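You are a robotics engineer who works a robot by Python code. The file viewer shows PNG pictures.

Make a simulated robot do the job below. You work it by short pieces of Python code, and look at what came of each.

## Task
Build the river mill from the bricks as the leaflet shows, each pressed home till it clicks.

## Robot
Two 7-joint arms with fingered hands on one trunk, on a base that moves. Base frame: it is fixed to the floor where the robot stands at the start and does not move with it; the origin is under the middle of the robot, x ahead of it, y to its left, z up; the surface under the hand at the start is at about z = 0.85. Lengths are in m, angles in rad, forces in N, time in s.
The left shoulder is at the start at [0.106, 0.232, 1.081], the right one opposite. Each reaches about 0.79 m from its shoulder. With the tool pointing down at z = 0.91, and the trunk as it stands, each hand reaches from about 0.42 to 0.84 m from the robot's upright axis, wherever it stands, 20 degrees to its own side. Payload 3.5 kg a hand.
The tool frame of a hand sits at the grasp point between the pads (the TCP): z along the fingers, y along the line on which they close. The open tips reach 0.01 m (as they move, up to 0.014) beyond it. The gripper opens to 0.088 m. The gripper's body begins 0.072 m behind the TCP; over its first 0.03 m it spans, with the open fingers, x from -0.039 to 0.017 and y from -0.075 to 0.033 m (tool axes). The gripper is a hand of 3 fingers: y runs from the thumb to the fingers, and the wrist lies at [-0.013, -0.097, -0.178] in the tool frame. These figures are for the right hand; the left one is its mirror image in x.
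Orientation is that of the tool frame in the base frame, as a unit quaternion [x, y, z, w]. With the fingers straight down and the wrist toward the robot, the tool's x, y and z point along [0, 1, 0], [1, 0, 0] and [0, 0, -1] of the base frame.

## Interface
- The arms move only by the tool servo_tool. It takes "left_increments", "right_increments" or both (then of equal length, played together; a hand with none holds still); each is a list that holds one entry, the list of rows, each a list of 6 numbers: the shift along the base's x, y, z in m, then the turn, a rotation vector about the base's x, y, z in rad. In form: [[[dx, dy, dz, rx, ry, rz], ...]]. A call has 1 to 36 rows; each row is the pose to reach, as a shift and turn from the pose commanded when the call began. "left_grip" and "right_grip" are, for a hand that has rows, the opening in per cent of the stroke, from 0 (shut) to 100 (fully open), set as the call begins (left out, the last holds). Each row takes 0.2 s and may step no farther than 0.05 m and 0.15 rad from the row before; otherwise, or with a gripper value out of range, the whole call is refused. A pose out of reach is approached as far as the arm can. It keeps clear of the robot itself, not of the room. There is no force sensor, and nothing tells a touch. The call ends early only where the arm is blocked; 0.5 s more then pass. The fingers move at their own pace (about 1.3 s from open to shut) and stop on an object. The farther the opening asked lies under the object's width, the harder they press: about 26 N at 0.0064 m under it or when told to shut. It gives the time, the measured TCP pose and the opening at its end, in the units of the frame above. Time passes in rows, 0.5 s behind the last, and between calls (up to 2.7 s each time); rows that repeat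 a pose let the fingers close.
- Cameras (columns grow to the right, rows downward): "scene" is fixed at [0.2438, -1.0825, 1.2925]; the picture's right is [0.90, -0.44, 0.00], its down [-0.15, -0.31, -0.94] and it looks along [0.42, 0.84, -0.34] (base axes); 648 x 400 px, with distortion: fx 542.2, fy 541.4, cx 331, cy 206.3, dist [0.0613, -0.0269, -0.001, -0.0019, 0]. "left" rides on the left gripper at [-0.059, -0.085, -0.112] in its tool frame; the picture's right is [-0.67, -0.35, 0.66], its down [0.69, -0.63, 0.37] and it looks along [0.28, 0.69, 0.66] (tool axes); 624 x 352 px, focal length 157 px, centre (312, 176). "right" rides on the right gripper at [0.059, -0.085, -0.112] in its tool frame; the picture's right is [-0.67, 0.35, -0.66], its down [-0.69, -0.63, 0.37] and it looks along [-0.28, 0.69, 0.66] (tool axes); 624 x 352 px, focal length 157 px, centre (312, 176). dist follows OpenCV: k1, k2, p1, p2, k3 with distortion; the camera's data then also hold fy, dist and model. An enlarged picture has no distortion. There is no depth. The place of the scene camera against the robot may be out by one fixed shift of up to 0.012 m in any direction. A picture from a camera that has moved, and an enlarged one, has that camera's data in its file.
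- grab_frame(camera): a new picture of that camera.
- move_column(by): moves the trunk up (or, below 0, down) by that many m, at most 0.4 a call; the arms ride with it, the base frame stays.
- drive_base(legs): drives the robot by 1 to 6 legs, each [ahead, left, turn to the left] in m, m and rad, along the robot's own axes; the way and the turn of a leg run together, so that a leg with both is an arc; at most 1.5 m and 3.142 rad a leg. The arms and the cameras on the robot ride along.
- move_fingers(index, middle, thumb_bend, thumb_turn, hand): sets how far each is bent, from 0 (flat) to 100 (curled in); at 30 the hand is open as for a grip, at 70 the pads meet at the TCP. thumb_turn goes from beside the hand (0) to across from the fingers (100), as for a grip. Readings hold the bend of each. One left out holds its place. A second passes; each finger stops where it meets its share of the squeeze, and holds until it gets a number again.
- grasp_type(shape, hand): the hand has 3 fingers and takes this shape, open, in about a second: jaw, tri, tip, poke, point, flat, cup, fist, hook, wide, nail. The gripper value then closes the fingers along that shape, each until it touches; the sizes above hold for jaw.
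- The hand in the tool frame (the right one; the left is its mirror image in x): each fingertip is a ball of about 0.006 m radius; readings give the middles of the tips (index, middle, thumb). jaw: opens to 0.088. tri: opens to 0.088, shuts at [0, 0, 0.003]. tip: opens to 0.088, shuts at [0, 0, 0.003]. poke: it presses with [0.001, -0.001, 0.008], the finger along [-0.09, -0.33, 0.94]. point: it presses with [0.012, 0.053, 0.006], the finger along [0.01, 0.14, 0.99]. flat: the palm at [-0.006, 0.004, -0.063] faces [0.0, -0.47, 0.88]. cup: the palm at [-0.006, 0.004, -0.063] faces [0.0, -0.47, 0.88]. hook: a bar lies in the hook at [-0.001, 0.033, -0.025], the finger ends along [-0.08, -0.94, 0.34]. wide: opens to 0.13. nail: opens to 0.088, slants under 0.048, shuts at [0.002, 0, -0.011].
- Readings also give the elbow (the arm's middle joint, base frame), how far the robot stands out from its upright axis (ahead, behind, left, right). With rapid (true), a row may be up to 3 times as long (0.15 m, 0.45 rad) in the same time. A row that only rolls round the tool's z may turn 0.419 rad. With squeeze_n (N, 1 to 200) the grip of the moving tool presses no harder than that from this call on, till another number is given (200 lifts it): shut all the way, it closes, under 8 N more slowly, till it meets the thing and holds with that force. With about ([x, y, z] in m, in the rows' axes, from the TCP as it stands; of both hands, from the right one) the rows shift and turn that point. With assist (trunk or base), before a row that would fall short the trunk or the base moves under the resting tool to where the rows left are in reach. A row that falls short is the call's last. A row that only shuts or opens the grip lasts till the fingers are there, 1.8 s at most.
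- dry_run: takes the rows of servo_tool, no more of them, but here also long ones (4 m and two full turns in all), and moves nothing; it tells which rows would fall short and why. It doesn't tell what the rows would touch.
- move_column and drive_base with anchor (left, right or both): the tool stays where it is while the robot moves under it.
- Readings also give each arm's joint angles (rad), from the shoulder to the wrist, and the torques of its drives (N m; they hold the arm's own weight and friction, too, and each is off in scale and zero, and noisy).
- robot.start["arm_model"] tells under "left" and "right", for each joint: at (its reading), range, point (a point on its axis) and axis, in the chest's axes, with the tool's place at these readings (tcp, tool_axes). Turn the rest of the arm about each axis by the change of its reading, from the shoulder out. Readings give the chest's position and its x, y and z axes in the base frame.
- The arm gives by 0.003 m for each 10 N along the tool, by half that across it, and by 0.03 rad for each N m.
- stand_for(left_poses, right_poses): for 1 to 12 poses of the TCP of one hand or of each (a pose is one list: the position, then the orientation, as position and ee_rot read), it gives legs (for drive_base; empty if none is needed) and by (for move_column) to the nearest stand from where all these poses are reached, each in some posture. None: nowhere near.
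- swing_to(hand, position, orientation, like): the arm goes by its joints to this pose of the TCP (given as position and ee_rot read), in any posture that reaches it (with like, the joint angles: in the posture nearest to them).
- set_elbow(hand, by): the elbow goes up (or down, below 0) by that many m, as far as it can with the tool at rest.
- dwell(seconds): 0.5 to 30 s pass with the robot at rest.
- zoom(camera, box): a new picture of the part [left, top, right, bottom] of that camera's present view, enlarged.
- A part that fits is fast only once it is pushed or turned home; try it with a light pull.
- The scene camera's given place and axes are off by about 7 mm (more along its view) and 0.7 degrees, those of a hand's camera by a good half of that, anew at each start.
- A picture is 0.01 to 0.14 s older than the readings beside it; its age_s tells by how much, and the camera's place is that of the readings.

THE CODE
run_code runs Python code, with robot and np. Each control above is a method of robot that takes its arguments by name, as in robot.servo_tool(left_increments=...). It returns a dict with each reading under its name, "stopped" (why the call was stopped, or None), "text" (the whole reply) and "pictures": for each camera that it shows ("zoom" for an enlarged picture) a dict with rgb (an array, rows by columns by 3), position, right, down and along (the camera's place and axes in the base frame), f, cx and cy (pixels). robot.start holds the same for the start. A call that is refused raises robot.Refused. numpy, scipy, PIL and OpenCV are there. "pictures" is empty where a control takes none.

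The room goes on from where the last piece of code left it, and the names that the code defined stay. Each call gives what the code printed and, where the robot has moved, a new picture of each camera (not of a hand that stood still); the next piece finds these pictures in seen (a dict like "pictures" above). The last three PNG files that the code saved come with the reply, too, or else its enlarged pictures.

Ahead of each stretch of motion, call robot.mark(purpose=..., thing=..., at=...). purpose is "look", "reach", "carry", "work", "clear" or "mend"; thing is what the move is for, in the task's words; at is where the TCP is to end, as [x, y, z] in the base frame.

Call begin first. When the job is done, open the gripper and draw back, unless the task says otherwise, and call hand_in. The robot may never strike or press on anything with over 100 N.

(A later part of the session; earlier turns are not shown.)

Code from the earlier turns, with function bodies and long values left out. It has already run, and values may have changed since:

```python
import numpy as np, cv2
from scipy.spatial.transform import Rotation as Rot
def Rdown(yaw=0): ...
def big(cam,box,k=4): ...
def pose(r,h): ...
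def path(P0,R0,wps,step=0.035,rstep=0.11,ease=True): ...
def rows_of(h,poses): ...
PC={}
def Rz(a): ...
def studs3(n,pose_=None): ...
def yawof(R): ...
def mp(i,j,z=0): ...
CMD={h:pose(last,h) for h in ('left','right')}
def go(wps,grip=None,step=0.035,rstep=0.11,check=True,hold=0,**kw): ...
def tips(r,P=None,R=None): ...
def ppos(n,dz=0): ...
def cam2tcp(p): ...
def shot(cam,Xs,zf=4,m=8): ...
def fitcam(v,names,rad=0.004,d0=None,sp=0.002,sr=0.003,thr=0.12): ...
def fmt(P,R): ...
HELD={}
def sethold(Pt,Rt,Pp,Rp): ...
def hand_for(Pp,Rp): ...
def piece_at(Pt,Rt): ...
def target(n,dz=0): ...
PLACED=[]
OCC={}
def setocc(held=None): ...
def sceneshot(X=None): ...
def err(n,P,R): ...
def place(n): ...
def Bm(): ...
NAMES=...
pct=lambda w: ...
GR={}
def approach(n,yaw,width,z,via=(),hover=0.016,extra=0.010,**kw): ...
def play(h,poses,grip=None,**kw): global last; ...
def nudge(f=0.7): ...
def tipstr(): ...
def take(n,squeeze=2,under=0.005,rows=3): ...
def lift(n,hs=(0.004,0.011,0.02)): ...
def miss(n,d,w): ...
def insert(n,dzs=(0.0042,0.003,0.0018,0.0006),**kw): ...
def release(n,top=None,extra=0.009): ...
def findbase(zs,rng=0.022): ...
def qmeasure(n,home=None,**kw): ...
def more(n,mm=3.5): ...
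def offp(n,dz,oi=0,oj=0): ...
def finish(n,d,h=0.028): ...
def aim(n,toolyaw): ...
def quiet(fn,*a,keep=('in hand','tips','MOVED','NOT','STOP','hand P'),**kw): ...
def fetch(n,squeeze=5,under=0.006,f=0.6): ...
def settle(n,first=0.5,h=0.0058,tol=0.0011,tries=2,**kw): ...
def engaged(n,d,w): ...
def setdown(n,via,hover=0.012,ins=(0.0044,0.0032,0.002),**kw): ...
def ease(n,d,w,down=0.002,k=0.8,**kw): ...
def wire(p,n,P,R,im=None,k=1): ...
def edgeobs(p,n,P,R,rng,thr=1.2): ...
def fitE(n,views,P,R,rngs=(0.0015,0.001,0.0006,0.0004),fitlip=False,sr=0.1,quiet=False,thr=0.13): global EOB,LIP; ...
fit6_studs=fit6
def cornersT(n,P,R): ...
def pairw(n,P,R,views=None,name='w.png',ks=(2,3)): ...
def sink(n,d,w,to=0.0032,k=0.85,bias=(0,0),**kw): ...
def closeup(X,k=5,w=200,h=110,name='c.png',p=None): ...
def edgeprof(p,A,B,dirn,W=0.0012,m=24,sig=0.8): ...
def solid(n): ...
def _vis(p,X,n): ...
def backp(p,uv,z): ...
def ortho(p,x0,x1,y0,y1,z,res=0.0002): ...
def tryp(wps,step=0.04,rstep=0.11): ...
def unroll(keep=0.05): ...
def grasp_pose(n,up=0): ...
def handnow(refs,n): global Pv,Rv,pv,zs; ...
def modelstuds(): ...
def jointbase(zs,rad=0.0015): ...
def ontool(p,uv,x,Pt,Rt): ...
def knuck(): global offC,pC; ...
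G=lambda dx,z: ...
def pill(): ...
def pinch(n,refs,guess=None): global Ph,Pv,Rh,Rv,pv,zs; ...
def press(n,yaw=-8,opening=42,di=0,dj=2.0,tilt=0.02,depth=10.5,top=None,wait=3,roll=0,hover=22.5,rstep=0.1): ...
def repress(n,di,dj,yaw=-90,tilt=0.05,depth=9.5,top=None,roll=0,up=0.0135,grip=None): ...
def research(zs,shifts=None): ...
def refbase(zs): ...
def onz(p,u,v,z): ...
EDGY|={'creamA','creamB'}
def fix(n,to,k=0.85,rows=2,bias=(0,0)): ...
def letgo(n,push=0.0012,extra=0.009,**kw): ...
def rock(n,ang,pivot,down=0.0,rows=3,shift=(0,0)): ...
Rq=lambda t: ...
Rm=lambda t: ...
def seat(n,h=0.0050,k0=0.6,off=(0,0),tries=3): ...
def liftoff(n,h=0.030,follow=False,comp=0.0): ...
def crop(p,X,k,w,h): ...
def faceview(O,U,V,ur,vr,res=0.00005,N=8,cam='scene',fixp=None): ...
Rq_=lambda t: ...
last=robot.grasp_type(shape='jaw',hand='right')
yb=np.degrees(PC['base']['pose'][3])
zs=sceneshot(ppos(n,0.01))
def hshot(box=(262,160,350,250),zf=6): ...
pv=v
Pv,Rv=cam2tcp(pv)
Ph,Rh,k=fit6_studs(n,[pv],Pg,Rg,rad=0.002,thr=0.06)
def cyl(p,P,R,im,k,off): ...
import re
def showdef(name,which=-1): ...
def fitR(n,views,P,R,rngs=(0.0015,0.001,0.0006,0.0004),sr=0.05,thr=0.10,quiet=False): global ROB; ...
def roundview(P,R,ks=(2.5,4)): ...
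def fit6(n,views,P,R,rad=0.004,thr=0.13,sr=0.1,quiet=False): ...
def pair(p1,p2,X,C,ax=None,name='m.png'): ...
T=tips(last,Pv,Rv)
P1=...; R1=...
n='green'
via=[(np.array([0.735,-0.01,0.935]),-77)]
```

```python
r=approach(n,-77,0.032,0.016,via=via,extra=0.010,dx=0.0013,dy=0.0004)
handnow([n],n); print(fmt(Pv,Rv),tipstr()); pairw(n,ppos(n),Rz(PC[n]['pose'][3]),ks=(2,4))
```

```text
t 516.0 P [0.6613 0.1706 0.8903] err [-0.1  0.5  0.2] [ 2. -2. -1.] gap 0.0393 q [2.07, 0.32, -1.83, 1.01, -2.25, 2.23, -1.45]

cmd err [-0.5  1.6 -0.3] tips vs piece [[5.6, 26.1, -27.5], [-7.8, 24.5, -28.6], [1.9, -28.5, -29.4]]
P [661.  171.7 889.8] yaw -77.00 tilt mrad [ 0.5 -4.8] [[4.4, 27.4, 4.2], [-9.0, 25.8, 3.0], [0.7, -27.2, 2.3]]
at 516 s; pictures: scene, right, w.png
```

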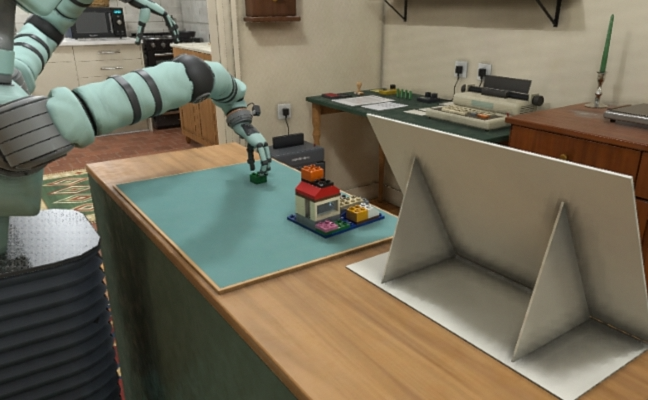

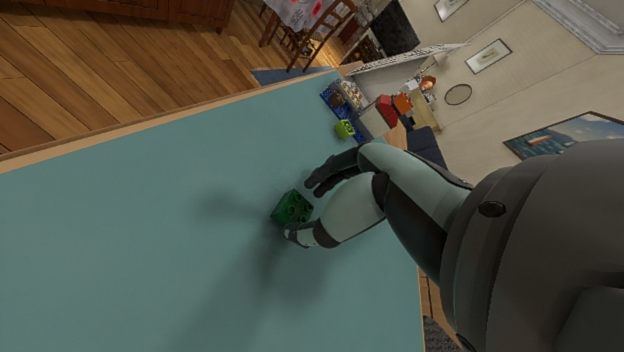

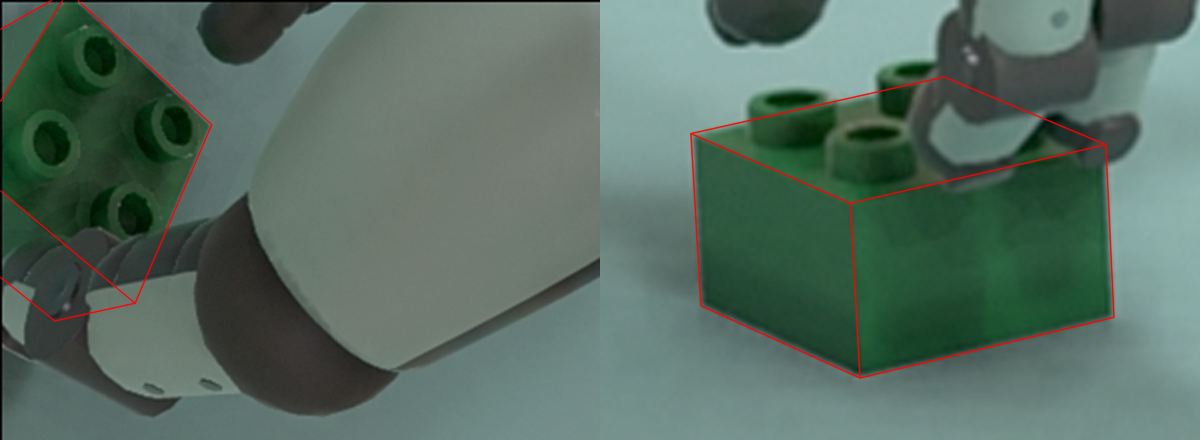

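```python
nudge(0.6); r=take(n,squeeze=5,under=0.007); EDGY.add(n)
pv=hshot(); Pv,Rv=cam2tcp(pv); setocc(); OCC.pop(n,None); zs=sceneshot(ppos(n,0.01))
Ph,Rh,k=fit6(n,[pv],ppos(n),Rz(PC[n]['pose'][3])); sethold(Pv,Rv,Ph,Rh); aim(n,-90)
print(HELD['p']*1000,Rh[:,2],((tips(last,Pv,Rv)-Ph)@Rv*1000).round(1).tolist()); pairw(n,Ph,Rh,ks=(1.5,4))
```

```text
t 517.1 P [0.6617 0.1707 0.8755] err [0.3 0.6 1.4] [-2.  2.  5.] gap 0.0393 q [2.04, 0.32, -1.83, 1.0, -2.26, 2.21, -1.44]
t 518.2 P [0.6617 0.1708 0.8755] err [0.3 0.7 1.4] [-2.  2.  5.] gap 0.0285 q [2.04, 0.32, -1.83, 1.0, -2.26, 2.21, -1.44]
tips [[6.1, 19.8, 3.1], [-9.4, 20.1, 2.6], [-0.5, -19.7, 2.6]]
green studs [3] drop 0 rms 0.0 P [660.  170.5 859.2] yaw -167.01 up [ -9. -18.] sd [0.2 0.5 0.4 6.  5.7 2.3]
green studs+edges 3 102 moved 2.09  P 
aim (8, 7, 0.0192, 180) off 0.3
[-1.8739597   1.61402798 17.52223113] [-0.0136917  -0.00450507  0.99989612] [[8.0, 18.2, -14.4], [-7.5, 18.5, -14.9], [1.4, -21.3, -14.9]]
at 518 s; pictures: scene, right, w.png
```

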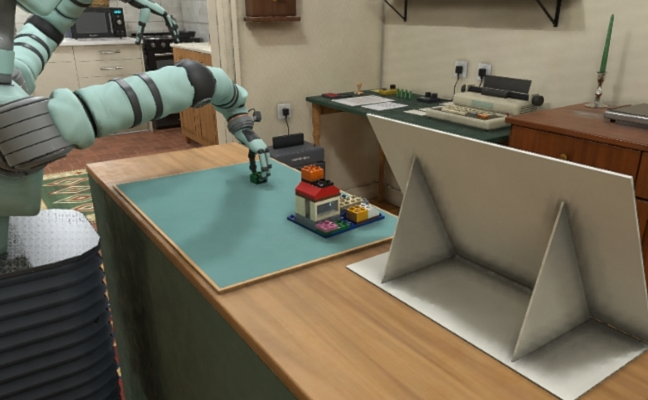

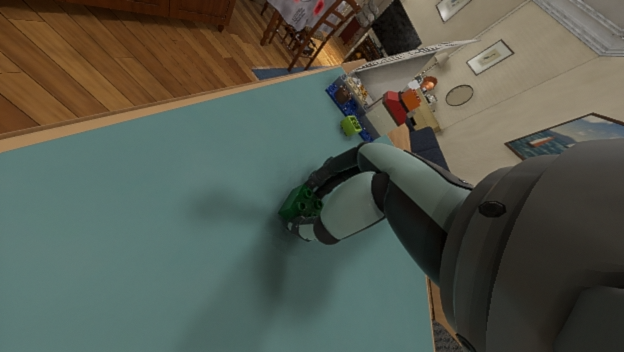

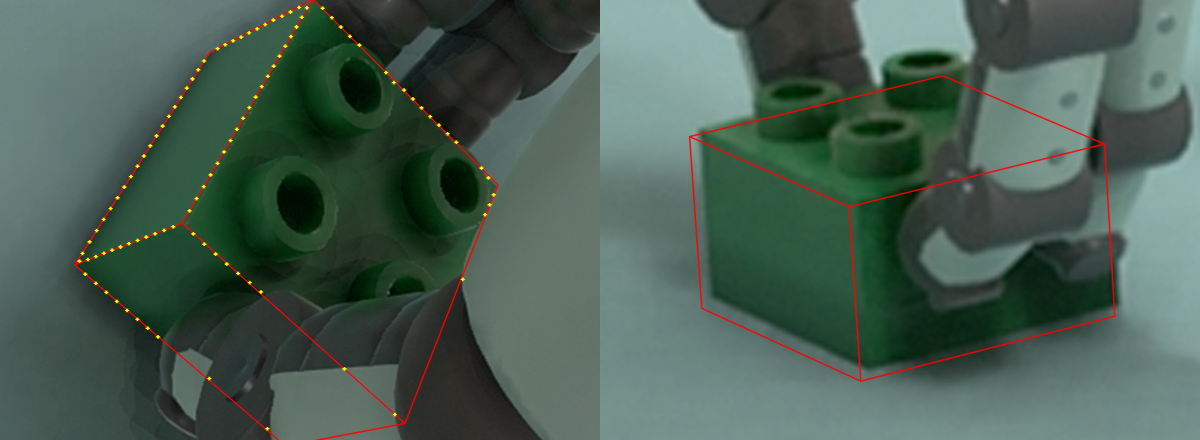

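```python
sethold(Pv,Rv,Ph+[0,0,0.0008],Rz(np.arctan2(Rh[1,0],Rh[0,0])))
robot.mark(purpose='carry',thing=NAMES[n],at=hand_for(*target(n))[0].tolist())
P0,R0=CMD['right']; Hf=offp(n,0.012); yf=np.degrees(yawof(Hf[1])); print(Hf[0],yf)
r=go([(P0+[0,0,0.012],R0),(P0+[0.006,-0.014,0.04],R0),(np.array([0.735,-0.02,0.942]),yf),offp(n,0.028,0,0.004),Hf],step=0.032,rstep=0.10)
if r and not r.get('bad'): d,w=qmeasure(n)
```

```text
[ 0.75915341 -0.08023281  0.91245264] -76.15828794625409
t 521.6 P [ 0.7577 -0.0801  0.9144] err [-1.5  0.1  1.9] [-6.  2.  1.] gap 0.0286 q [2.0, 0.88, -1.89, 1.13, -2.31, 1.97, -1.71]
cmd err [-1.2 -0.1  1.9] [-7.  4. -1.] | in hand [-1.   0.4 16.2] tips [[7.3, -19.3, 13.1], [-8.2, -19.7, 13.7], [0.6, 20.2, 13.5]] | >> green off target (i,j,up) mm [-0.48  1.28 14.42] turn mrad [  6. -24.  -4.] | green studs [3, 3] drop 0 rms 0.2 | green studs+edges 6 130 moved 0.18
at 522 s; pictures: scene, right, m.png
```

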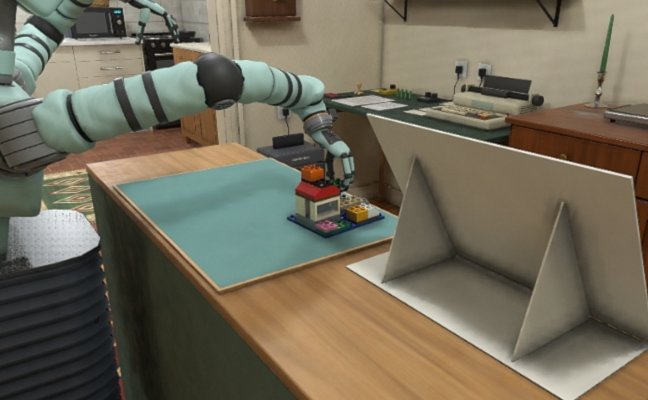

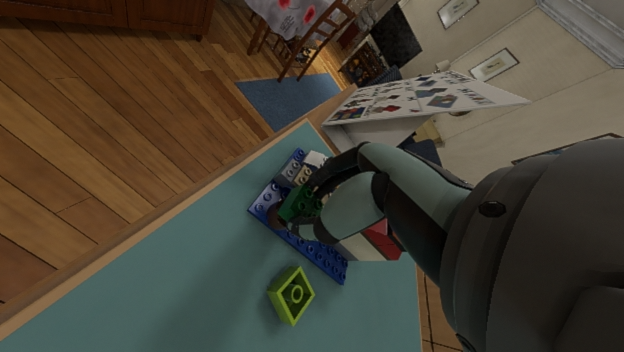

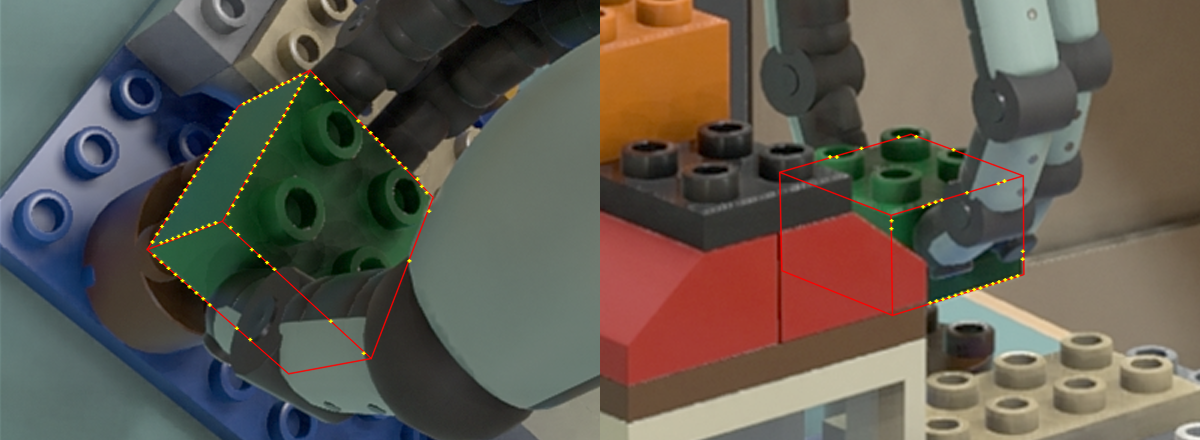

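```python
d,w=seat(n,h=0.0048,k0=0.6,tries=2)
```

```text
t 522.5 P [ 0.7602 -0.0818  0.9053] err [ 1.2 -0.5  0.6] [-3.  1.  6.] gap 0.0286 q [1.98, 0.85, -1.9, 1.09, -2.3, 1.96, -1.74]
cmd err [1.6 1.  0.4] [-0.  2.  5.] | in hand [-1.   0.4 16.2] tips [[7.8, -19.2, 13.0], [-7.7, -19.7, 14.0], [0.7, 20.2, 13.4]] | >> green off target (i,j,up) mm [1.76 0.59 5.19] turn mrad [1. 1. 4.] | green studs [3, 2] drop 0 rms 0.29 | green studs+edges 5 123 moved 0.21 
t 523.4 P [ 0.7584 -0.0819  0.9029] err [ 0.6  0.2 -0.5] [-1. -1.  3.] gap 0.0286 q [1.98, 0.86, -1.9, 1.1, -2.3, 1.96, -1.73]
cmd err [ 1.1  0.7 -0. ] [-0. -0.  0.] | in hand [-0.9  0.2 16.1] tips [[7.5, -19.4, 12.9], [-8.0, -19.8, 13.9], [0.7, 20.1, 13.3]] | >> green off target (i,j,up) mm [-0.03  0.08  3.57] turn mrad [ 6. -5. -4.] | green studs [3, 2] drop 0 rms 0.12 | green studs+edges 5 120 moved 0.08 
ENGAGED
at 523 s; pictures: scene, right, m.png
```

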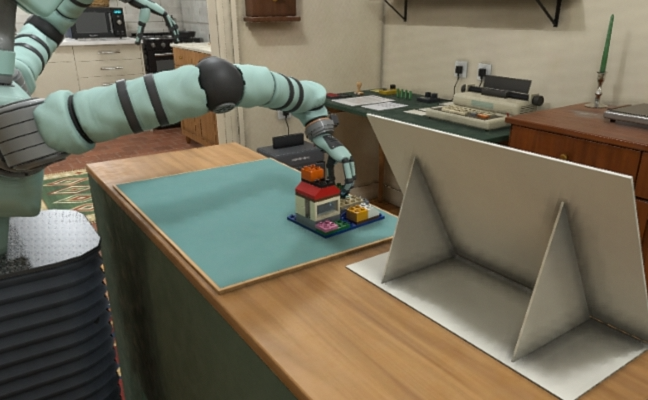

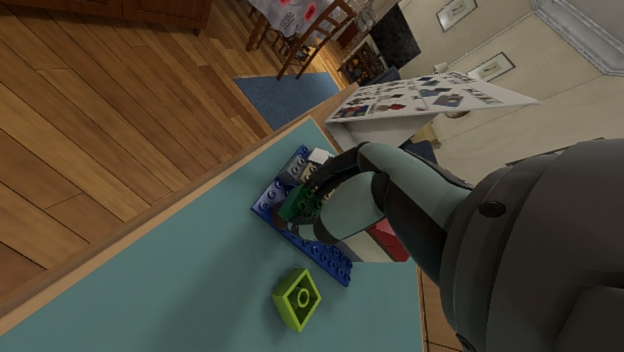

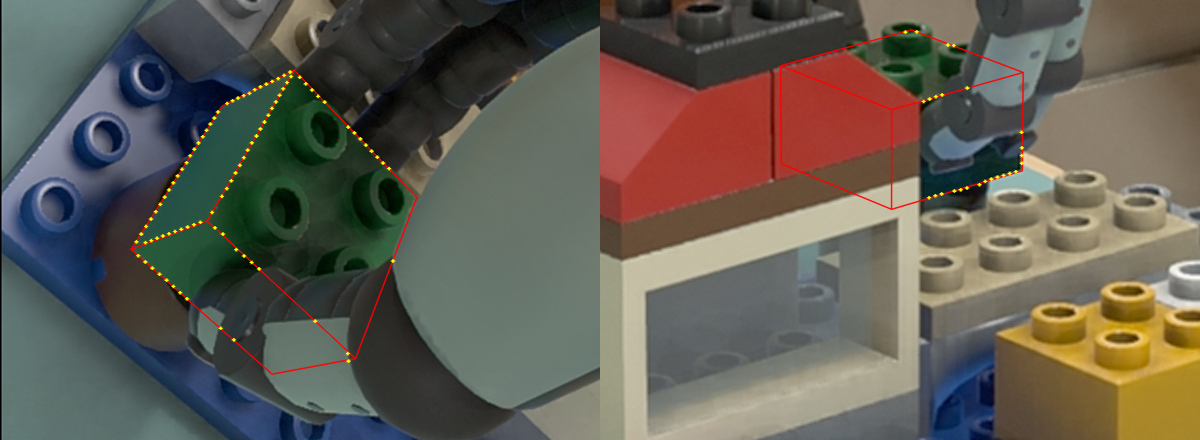

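```python
d,w=letgo(n,push=0.0008)
if engaged(n,d,w):
    nudge(0.7); d,w=press(n,yaw=-90,opening=10,di=3.2,dj=-0.3,tilt=0.06,depth=7.5,wait=3)
```

```text
t 523.8 P [ 0.7581 -0.082   0.9024] err [ 0.3  0.1 -0.2] [-1. -3.  1.] gap 0.0284 q [1.98, 0.86, -1.9, 1.1, -2.3, 1.96, -1.73]
t 526.1 P [ 0.7592 -0.0833  0.9251] err [ 1.4 -1.2 -0.8] [ 1. -2.  1.] gap 0.0396 q [2.03, 0.86, -1.92, 1.09, -2.29, 1.99, -1.78]
cmd err [ 1.   0.8 -0.8] [ 1.  1. -0.] | in hand [-0. -0. 38.] tips [[6.7, -24.9, 34.6], [-7.6, -26.1, 35.0], [1.7, 26.0, 35.6]] | >> green off target (i,j,up) mm [0.03 0.41 3.38] turn mrad [ 16. -16.  -5.] | green studs [3, 2] drop 0 rms 0.13 | green studs+edges 5 159 moved 0.34 
t 528.4 P [ 0.7592 -0.0823  0.9161] err [-1.6 -0.5  8.7] [ 6. -6.  4.] gap 0.0085 q [2.01, 0.86, -1.92, 1.12, -2.33, 1.96, -1.7]
torque q1 5.57
cmd err [-0.8 -0.2  8.2] [ 6. -4.  3.] | green NOT FOUND 1 | in hand [-2.6 -2.  31.9] tips [[7.3, -13.3, 27.8], [-6.4, -11.2, 29.1], [2.6, 5.2, 30.7]] | >> green off target (i,j,up) mm [-0.07  0.   -0.1 ] turn mrad [ 5.  3. -2.] | green studs+edges 1 158 moved 0.31 
tips [[7.3, -13.3, 27.8], [-6.4, -11.2, 29.1], [2.6, 5.2, 30.7]]
at 528 s; pictures: scene, right, m.png
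```

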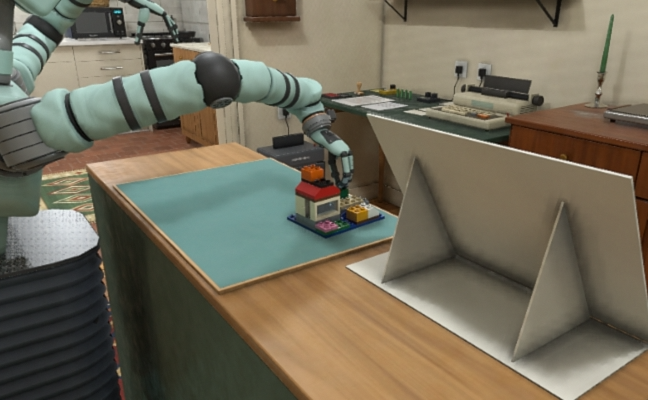

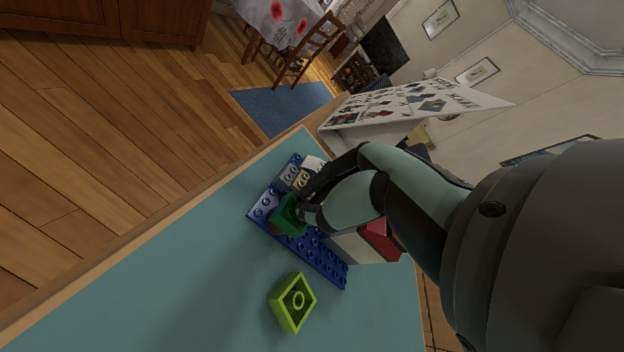

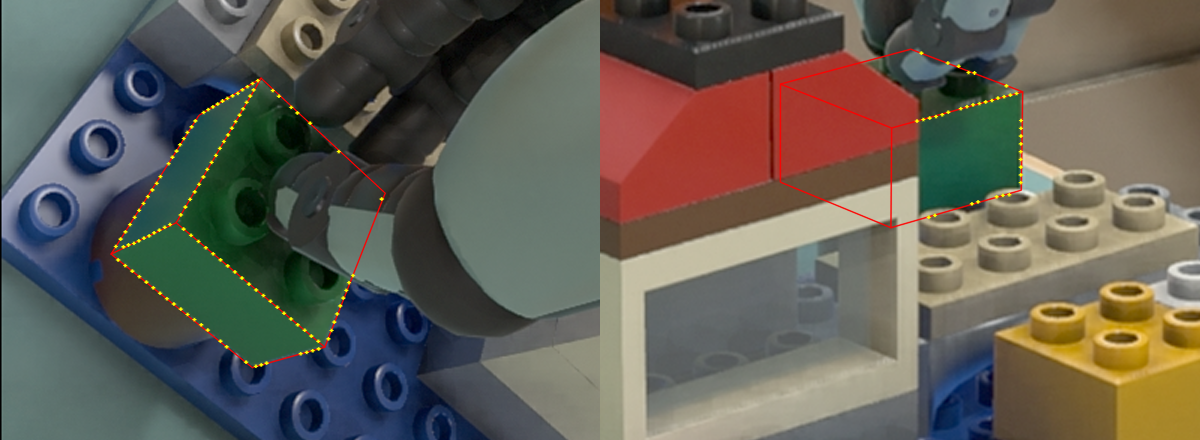

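```python
ok=liftoff(n,h=0.032,comp=0.5)
```

```text
t 530.0 P [ 0.7612 -0.0825  0.941 ] err [ 0.8 -0.6  1.6] [ 4. -0.  6.] gap 0.0107 q [2.06, 0.86, -1.95, 1.11, -2.32, 2.0, -1.75]
BASE MOVED [0.  0.4 0.  2. ] 23 | cmd err [1.3 0.1 0.3] [1. 1. 1.] | in hand [-4.1 -4.3 56. ] tips [[9.0, -11.3, 53.5], [-4.7, -11.9, 53.3], [4.1, 10.4, 53.6]] | >> green off target (i,j,up) mm [-0.14 -0.02 -0.16] turn mrad [-5.  3.  2.] | green studs [3, 2] drop 0 rms 0.11 | green studs+edges 5 183 moved 0.34 
green HOME
at 530 s; pictures: scene, right, m.png
```

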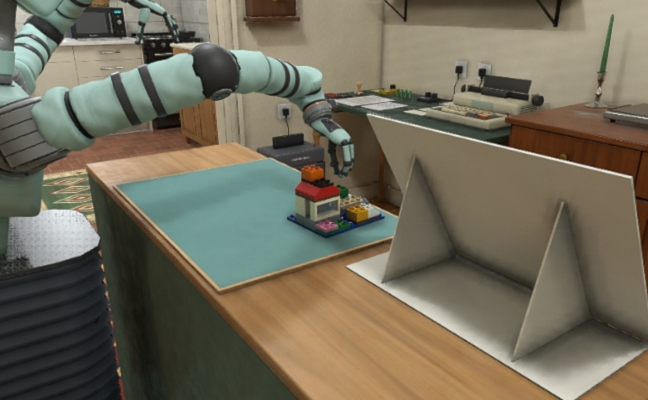

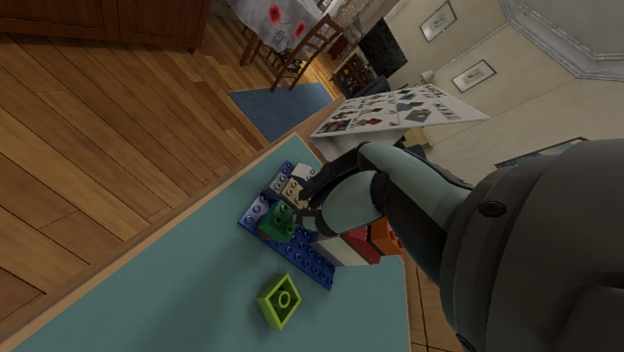

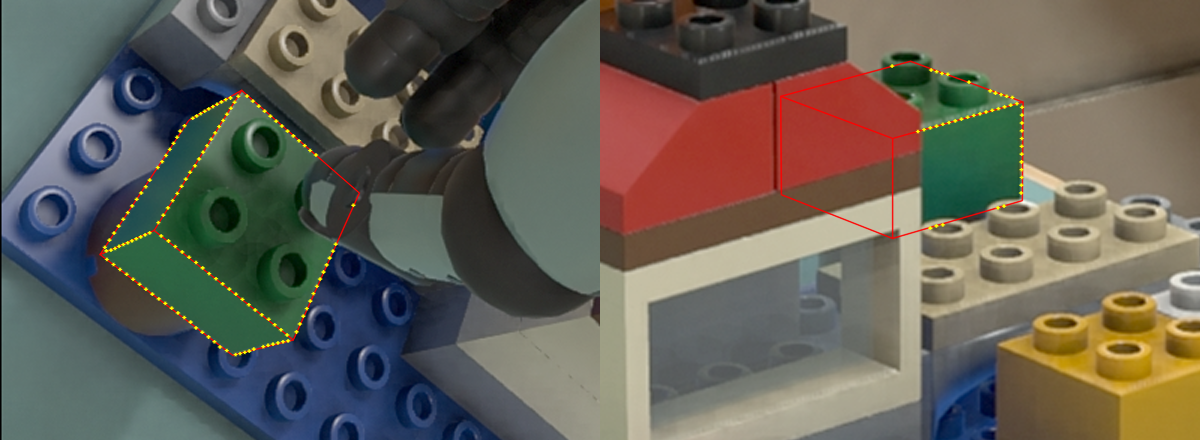

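```python
def Rr(psi,rho,tilt=0):
    R=Rdown(np.radians(psi)); R=Rot.from_rotvec(-tilt*R[:,0]).as_matrix()@R
    return Rot.from_rotvec(np.radians(rho)*R[:,1]).as_matrix()@R
print(tryp([(np.array([0.60,0.03,0.90]),Rr(-100,0)),(np.array([0.60,0.03,0.875]),Rr(-100,-60))]))
print(tryp([(np.array([0.60,0.03,0.90]),Rr(-100,0)),(np.array([0.60,0.03,0.875]),Rr(-100,60))]))
```

```text
right hand would fall short: row 16, 17, 18 (row 16: joint 3, 6 at its end (1 is at the shoulder); short by 0.002 m and 0.087 rad; no clear posture re
every row is in reach
at 530 s; pictures: scene
```

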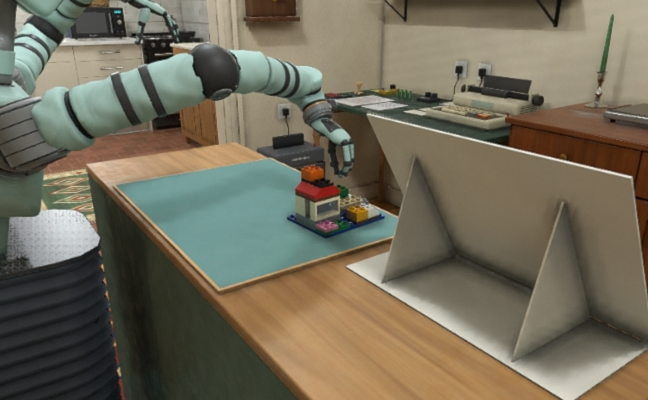

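```python
def rollrange(P,psi):
    out=[]
    for sg in (-1,1):
        P0,R0=CMD['right']; ps=path(P0,R0,[(np.array(P)+[0,0,0.03],Rr(psi,0)),(np.array(P),Rr(psi,0))],0.09,0.3); k0=len(ps)
        rhos=list(range(5,85,5)); ps+=[(np.array(P),Rr(psi,sg*a)) for a in rhos]
        t=robot.dry_run(right_increments=[rows_of('right',ps)])['text']
        if t.startswith('every'): out.append(sg*80)
        else:
            k=int(re.search(r'row (\d+)',t).group(1)); out.append(sg*(k-k0-1)*5 if k>k0 else None)
    return out
for P in ([0.697,-0.04,0.873],[0.62,0.02,0.873],[0.56,-0.02,0.873]):
    print(P,{psi:rollrange(P,psi) for psi in (-145,-120,-101,-76,-55,-30,-11,10)})
```

```text
[0.697, -0.04, 0.873] {-145: [-15, 80], -120: [-20, 80], -101: [-25, 80], -76: [-40, 55], -55: [-55, 40], -30: [-75, 50], -11: [-80, 80], 10: [-80, 50]}
[0.62, 0.02, 0.873] {-145: [-50, 80], -120: [-45, 80], -101: [-45, 80], -76: [-55, 65], -55: [-65, 40], -30: [-80, 30], -11: [-80, 80], 10: [-80, 80]}
[0.56, -0.02, 0.873] {-145: [-70, 80], -120: [-60, 80], -101: [-60, 80], -76: [-70, 55], -55: [-80, 35], -30: [-80, 20], -11: [-80, 80], 10: [-80, 80]}
at 530 s; pictures: scene
```

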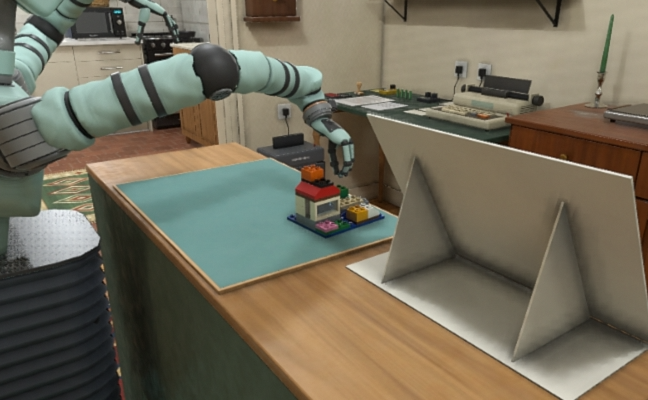

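```python
n='lime'; EDGY.add(n)
def handcam(box,refs=None,zf=5):
    v=big('right',list(box),zf)
    for k in ('position','right','down','along'): v[k]=pv[k]
    return v
PL=np.array([0.6970,-0.0397,0.8818]); RL=Rz(np.radians(-10.9))@np.diag([1,-1,-1.0])
setocc(); OCC.pop(n,None)
v=handcam((235,255,325,345))
PL,RL,k=fitE(n,[v],PL,RL,thr=9,sr=0.005); print(PL,np.degrees(np.arctan2(RL[1,0],RL[0,0])),RL[:,2])
pairw(n,PL,RL,views=[v,v],ks=(1,1))
def handpts():
    g=lambda xs,ys,zs_:np.array([[x,y,z] for x in xs for y in ys for z in zs_])
    a=g((-0.017,0.013),(-0.045,0.046),np.linspace(-0.06,-0.002,7)); b=g((-0.042,0.022),np.linspace(-0.085,0.035,9),(-0.072,-0.09,-0.11))
    s=np.array([[1,0,0],[-1,0,0],[0,1,0],[0,-1,0],[0,0,1],[.7,0,.7],[-.7,0,.7],[0,.7,.7],[0,-.7,.7]])
    return np.vstack([a,b,s*0.05+[-0.013,-0.097,-0.178],s*0.028+[0.059,-0.085,-0.112],g((-0.012,0.008),(-0.027,0.027),(0.011,))])
HP=handpts()
def clearance(ps):
    best={}
    for P,R in ps:
        X=HP@R.T+P; best['mat']=min(best.get('mat',9),X[:,2].min()-0.8581)
        for k in ['base']+list(PLACED):
            pc=PC[k]; L=(X-pc['pose'][:3])@Rz(pc['pose'][3]); hs=np.array([pc['nx']*0.008,pc['ny']*0.008,(pc['h']+0.0045)/2]); L[:,2]-=hs[2]
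            best[k]=min(best.get(k,9),np.linalg.norm(np.maximum(np.abs(L)-hs,0),axis=1).min())
    return [(k,round(x*1000,1)) for k,x in sorted(best.items(),key=lambda t:t[1])[:4]]
CT=np.array([-0.0013,0.0,0.003])
def at(C,psi,rho):
    R=Rr(psi,rho); return (np.array(C)-R@CT+R[:,1]*0.0004,R)
C0=np.r_[PL[:2],0.8581+0.0155]; psi0=np.degrees(np.arctan2(RL[1,0],RL[0,0]))-90
W=[at([0.735,-0.035,0.94],-88,14),at(C0+[0.004,0.003,0.042],psi0+2,40),at(C0+[0,0,0.019],psi0,45)]
print(psi0,tryp(W+[at(C0,psi0,45)]),clearance(path(*CMD['right'],W,0.01,0.03)),clearance([at(C0,psi0,45)]))
```

```text
lime studs 0 edge pts [156] of 156 lip 7.0  P  [696.2 -39.8 880.1]
[ 0.69622818 -0.0398474   0.88012712] -11.196318605834447 [-0.00527258 -0.00292475 -0.99998182]
-101.19631860583445 every row is in reach [('base', np.float64(16.3)), ('mat', np.float64(21.3)), ('green', np.float64(21.3)), ('creamA', np.float64(26.4))] [('mat', np.float64(2.3)), ('base', np.float64(3.3)), ('greyA', np.float64(26.4)), ('creamA', np.float64(26.4))]
at 530 s; pictures: scene, w.png
```

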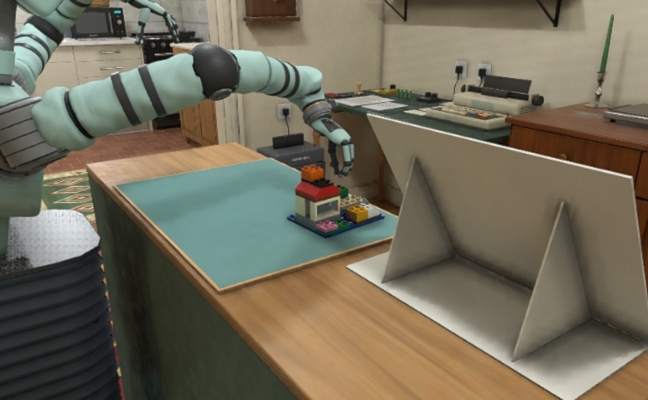

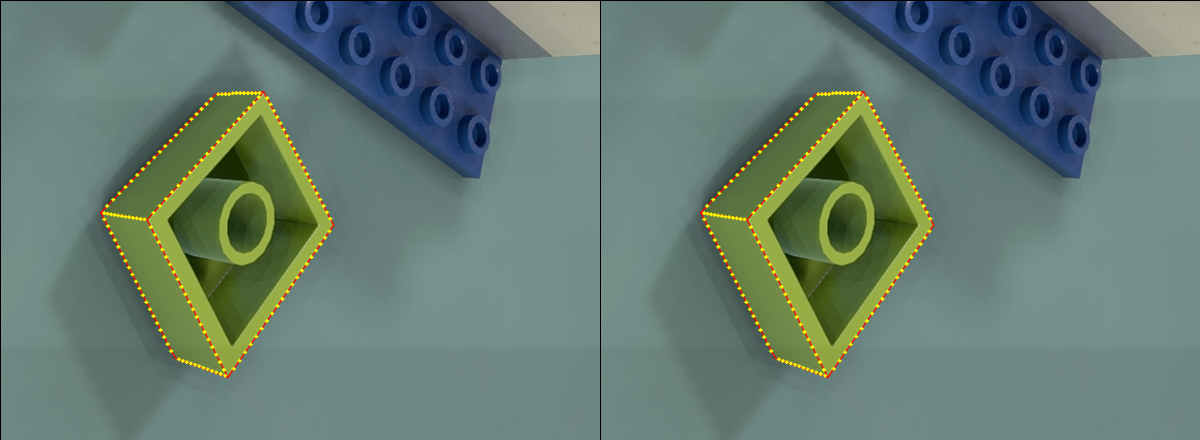

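```python
C0=np.array([0.6968,-0.0398,0.8581+0.0155]); psi0=-101.0
W=[at([0.735,-0.035,0.94],-88,14),at(C0+[0.004,0.003,0.042],psi0+2,40),at(C0+[0,0,0.019],psi0,45)]
robot.mark(purpose='mend',thing=NAMES[n],at=at(C0,psi0,45)[0].tolist())
r=go(W,grip=pct(0.042),step=0.03,rstep=0.11,squeeze_n=200)
def limefit(P,R,refs=('base','round','green','tanP','redA','blackP','orange'),scene=False,sr=0.1,box=None,studs=False):
    global pv,zs,Pv,Rv,Ph,Rh
    setocc(); OCC.pop('lime',None)
    X=np.vstack([studs3(k) for k in refs]+[cornersT('lime',P,R)]) if refs else None
    if refs:
        v=shot('right',X,4); pv,o=quiet(fitcam,v,list(refs)); print('ref studs',len(o))
    else: pv=hshot(box or (255,160,355,260))
    Pv,Rv=cam2tcp(pv); zs=sceneshot(P+R@[0,0,0.0096])
    Ph,Rh,k=fitE('lime',[pv,zs] if scene else [pv],P,R,rngs=(0.003,0.002,0.0012,0.0007,0.0004),thr=0.13 if studs else 9,sr=sr)
    c=Ph+Rh@[0,0,0.0096]; sethold(Pv,Rv,Ph,Rh)
    print('centre',(c*1000).round(1),'stud axis',Rh[:,2].round(3),'cmd err',((Pv-CMD['right'][0])*1000).round(1))
    print('tips vs centre (along x0,y,up)',((tips(last,Pv,Rv)-c)@(Rdown(np.arctan2(Rv[1,1],Rv[0,1]))*[1,1,-1])*1000).round(1).tolist(),'gap',last['right_finger_gap'])
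    pairw('lime',Ph,Rh,ks=(1.6,4)); return c
PL=np.array([0.6968,-0.0398,0.8815]); c=limefit(PL,RL,sr=0.01)
```

```text
t 532.4 P [ 0.6961 -0.0408  0.8945] err [ 0.6 -0.8 -1.1] [ 2. -0.  9.] gap 0.0405 q [2.07, 0.87, -2.06, 1.78, -2.65, 2.05, -0.33]

ref studs 26
lime studs 0 edge pts [72] of 82 lip 7.0  P  [699.5 -44.2 874. ]
centre [698.6 -45.  864.5] stud axis [-0.093 -0.084 -0.992] cmd err [ 1.4 -0.3 -1.2]
tips vs centre (along x0,y,up) [[3.5, 21.7, 31.2], [-6.9, 20.6, 20.9], [-0.9, -31.0, 29.2]] gap 0.0405
at 532 s; pictures: scene, right, w.png
```

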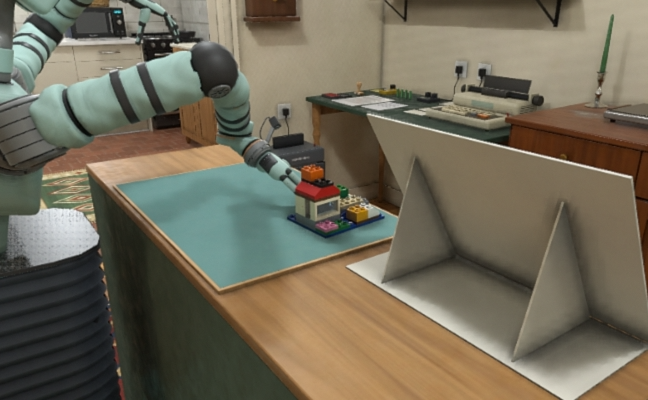

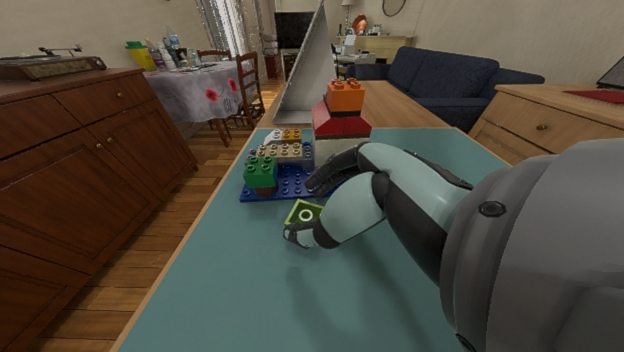

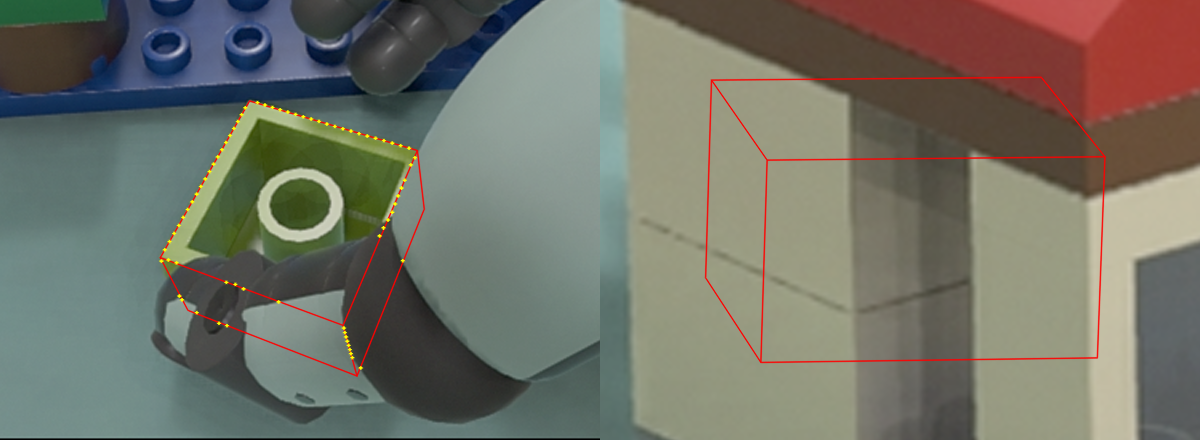

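```python
EOB=[]; pairw('lime',PL,RL,views=[pv,pv],ks=(1.6,1))
def tipsvs(c): print(((tips(last,Pv,Rv)-c)@(Rdown(np.arctan2(Rv[1,1],Rv[0,1]))*[1,1,-1])*1000).round(1).tolist())
tipsvs(PL+RL@[0,0,0.0096])
```

```text
[[6.2, 26.5, 23.8], [-4.2, 25.4, 13.5], [1.9, -26.2, 21.8]]
at 532 s; pictures: w.png
```

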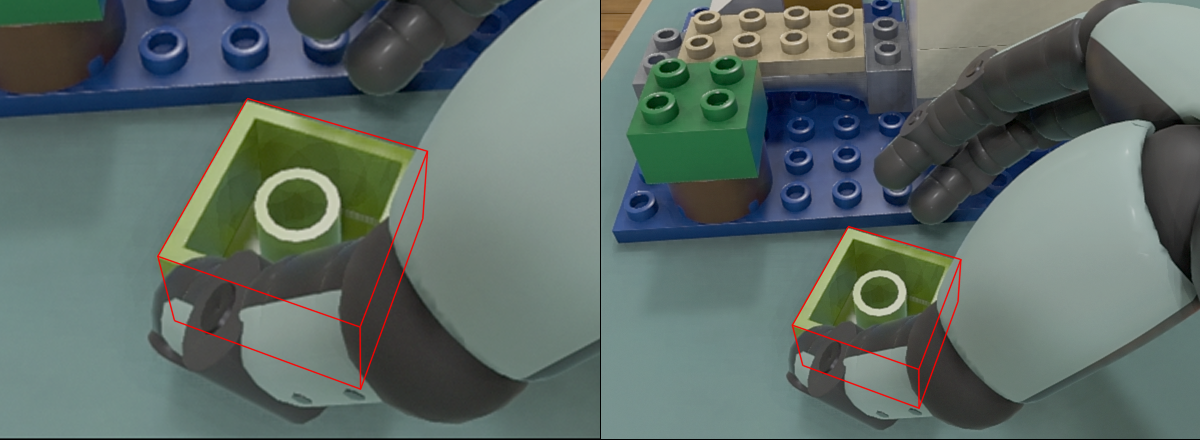

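```python
nudge(0.6); C0[2]=0.8581+0.0150
r=go([at(C0,psi0,45)],step=0.008,rstep=0.04)
r=play('right',[CMD['right']]*3,pct(0.025),squeeze_n=5); print(tipstr())
setocc(); OCC.pop('lime',None); refs=['base','round','green','tanP','redA','blackP','orange']
v=shot('right',np.vstack([studs3(k) for k in refs]+[cornersT('lime',PL,RL)]),4); pv,o=quiet(fitcam,v,refs); Pv,Rv=cam2tcp(pv)
print(len(o),((Pv-CMD['right'][0])*1000).round(1)); tipsvs(PL+RL@[0,0,0.0096]); pairw('lime',PL,RL,views=[pv,pv],ks=(1.6,1))
```

```text
t 533.4 P [ 0.6942 -0.0434  0.8762] err [-1.3 -3.4  0.1] [-3.  2.  0.] gap 0.0405 q [2.03, 0.84, -2.06, 1.76, -2.66, 2.04, -0.3]
t 534.6 P [ 0.6942 -0.0433  0.8764] err [-1.3 -3.3  0.3] [-3.  2.  0.] gap 0.0293 q [2.03, 0.84, -2.06, 1.76, -2.66, 2.04, -0.3]
[[5.1, 19.7, 2.6], [-8.7, 20.9, 3.1], [0.1, -21.3, 2.6]]

24 [-0.  -1.2 -0. ]
[[4.5, 21.2, 6.0], [-4.9, 22.4, -4.1], [0.9, -19.8, 2.4]]
at 535 s; pictures: scene, right, w.png
```

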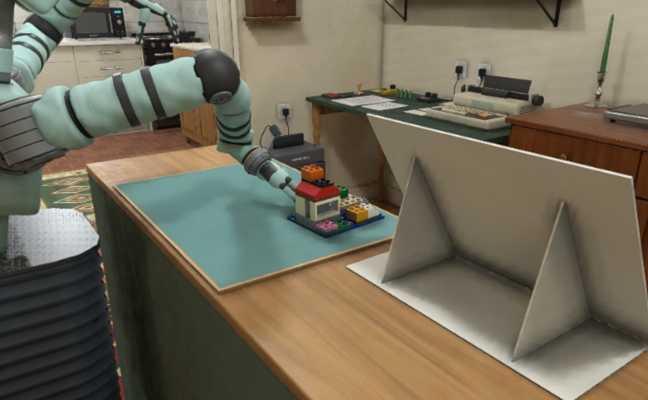

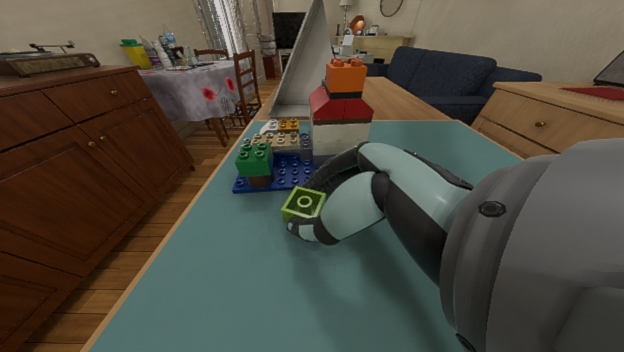

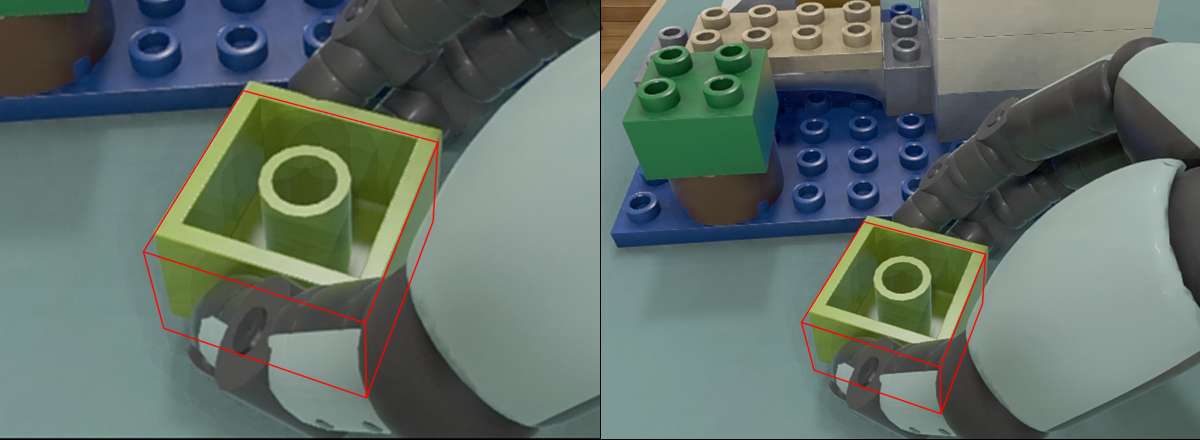

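```python
Ph,Rh,k=fitE('lime',[pv],PL+[-0.0002,-0.0018,0],RL,rngs=(0.001,0.0006,0.0004),thr=9,sr=0.02); c=Ph+Rh@[0,0,0.0096]; print(c,Rh[:,2]); tipsvs(c); pairw('lime',Ph,Rh,views=[pv,pv],ks=(1.6,1))
sethold(Pv,Rv,Ph,Rh)
HULL=np.array([[x,y,z] for x in (-0.0158,0.0158) for y in (-0.0158,0.0158) for z in (0,0.0192)]+[[x,y,0.0237] for x in (-0.0127,0.0127) for y in (-0.0127,0.0127)])
def low(P,R):
    Pp,Rp=piece_at(P,R); return (HULL@Rp.T+Pp)[:,2].min()-0.8581
def atlow(xy,psi,rho,h):
    P,R=at(np.r_[xy,0.88],psi,rho); return (P+[0,0,h-low(P,R)],R)
XY=np.array([0.605,0.015])
P0,R0=CMD['right']
W=[(P0+[-0.001,0.002,0.012],R0),atlow([0.675,-0.02],-101,30,0.024),atlow(XY+[0.01,-0.005],-101,-25,0.018),atlow(XY,-101,-36,0.008),atlow(XY,-101,-36,0.002)]
print(tryp(W),clearance(path(*CMD['right'],W,0.01,0.03)),W[-1][0],piece_at(*W[-1])[1][:,2], min(low(*p) for p in path(*CMD['right'],W,0.01,0.03)[3:]))
```

```text
lime studs 0 edge pts [88] of 96 lip 7.0  P  [696.6 -42.4 881.1]
[ 0.69642115 -0.04250685  0.87154347] [-0.01753079 -0.01604193 -0.99971762]
[[4.3, 18.5, 6.3], [-5.1, 19.7, -3.8], [0.7, -22.5, 2.8]]
every row is in reach [('base', np.float64(4.1)), ('mat', np.float64(6.4)), ('creamA', np.float64(27.1)), ('greyA', np.float64(27.3))] [0.60768703 0.01407021 0.87925689] [-0.97484048  0.17000962 -0.14416231] 0.0020000000000000018
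at 535 s; pictures: scene, w.png
```

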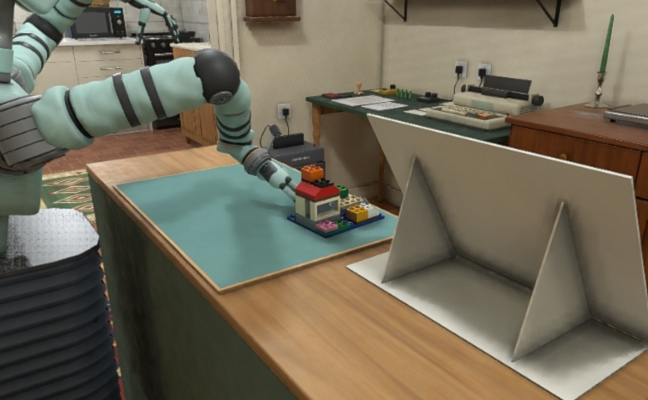

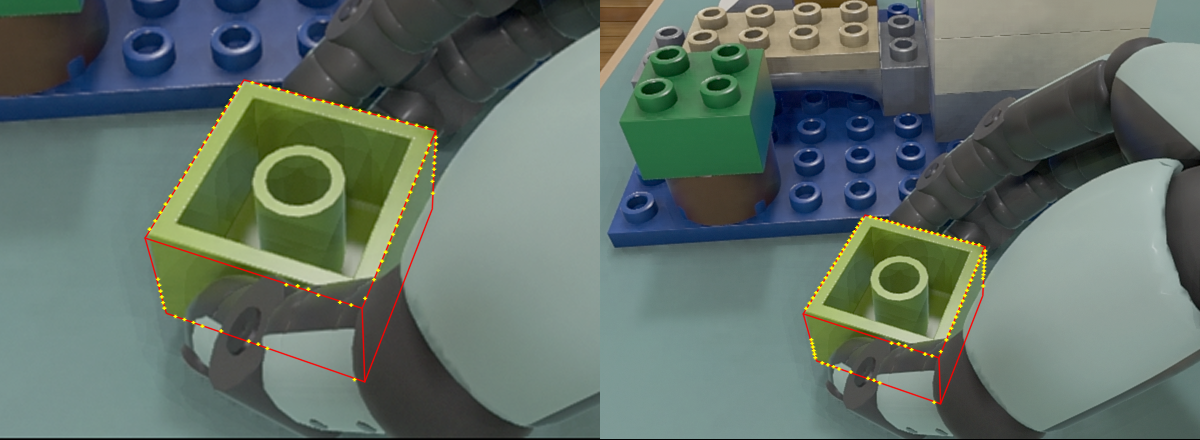

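```python
robot.mark(purpose='mend',thing=NAMES[n],at=W[-1][0].tolist())
r=go(W,step=0.025,rstep=0.12)
Pg,Rg=piece_at(*pose(last,'right')); c=limefit(Pg,Rg,refs=None,scene=True); print('lowest',((HULL@Rh.T+Ph)[:,2].min()-0.8581)*1000, last['right_joint torques'])
```

```text
t 538.3 P [0.6071 0.0136 0.8816] err [-0.6 -0.5  2.3] [ 0. -4.  6.] gap 0.0292 q [2.05, 0.56, -2.24, 1.0, -1.81, 2.53, -1.95]
lime studs 0 edge pts [97, 39] of 207 lip 7.0  P  [612.9  13.4 879.8]
centre [603.6  15.4 878.5] stud axis [-0.97   0.204 -0.134] cmd err [-0.1  1.1  0.7]
tips vs centre (along x0,y,up) [[6.5, 19.2, -3.7], [-4.9, 20.4, 3.9], [2.5, -21.8, -0.7]] gap 0.0292
lowest 3.456093965787388 [15.41, 4.6, 2.57, -3.29, 0.03, 0.19, -0.02]
at 538 s; pictures: scene, right, w.png
```

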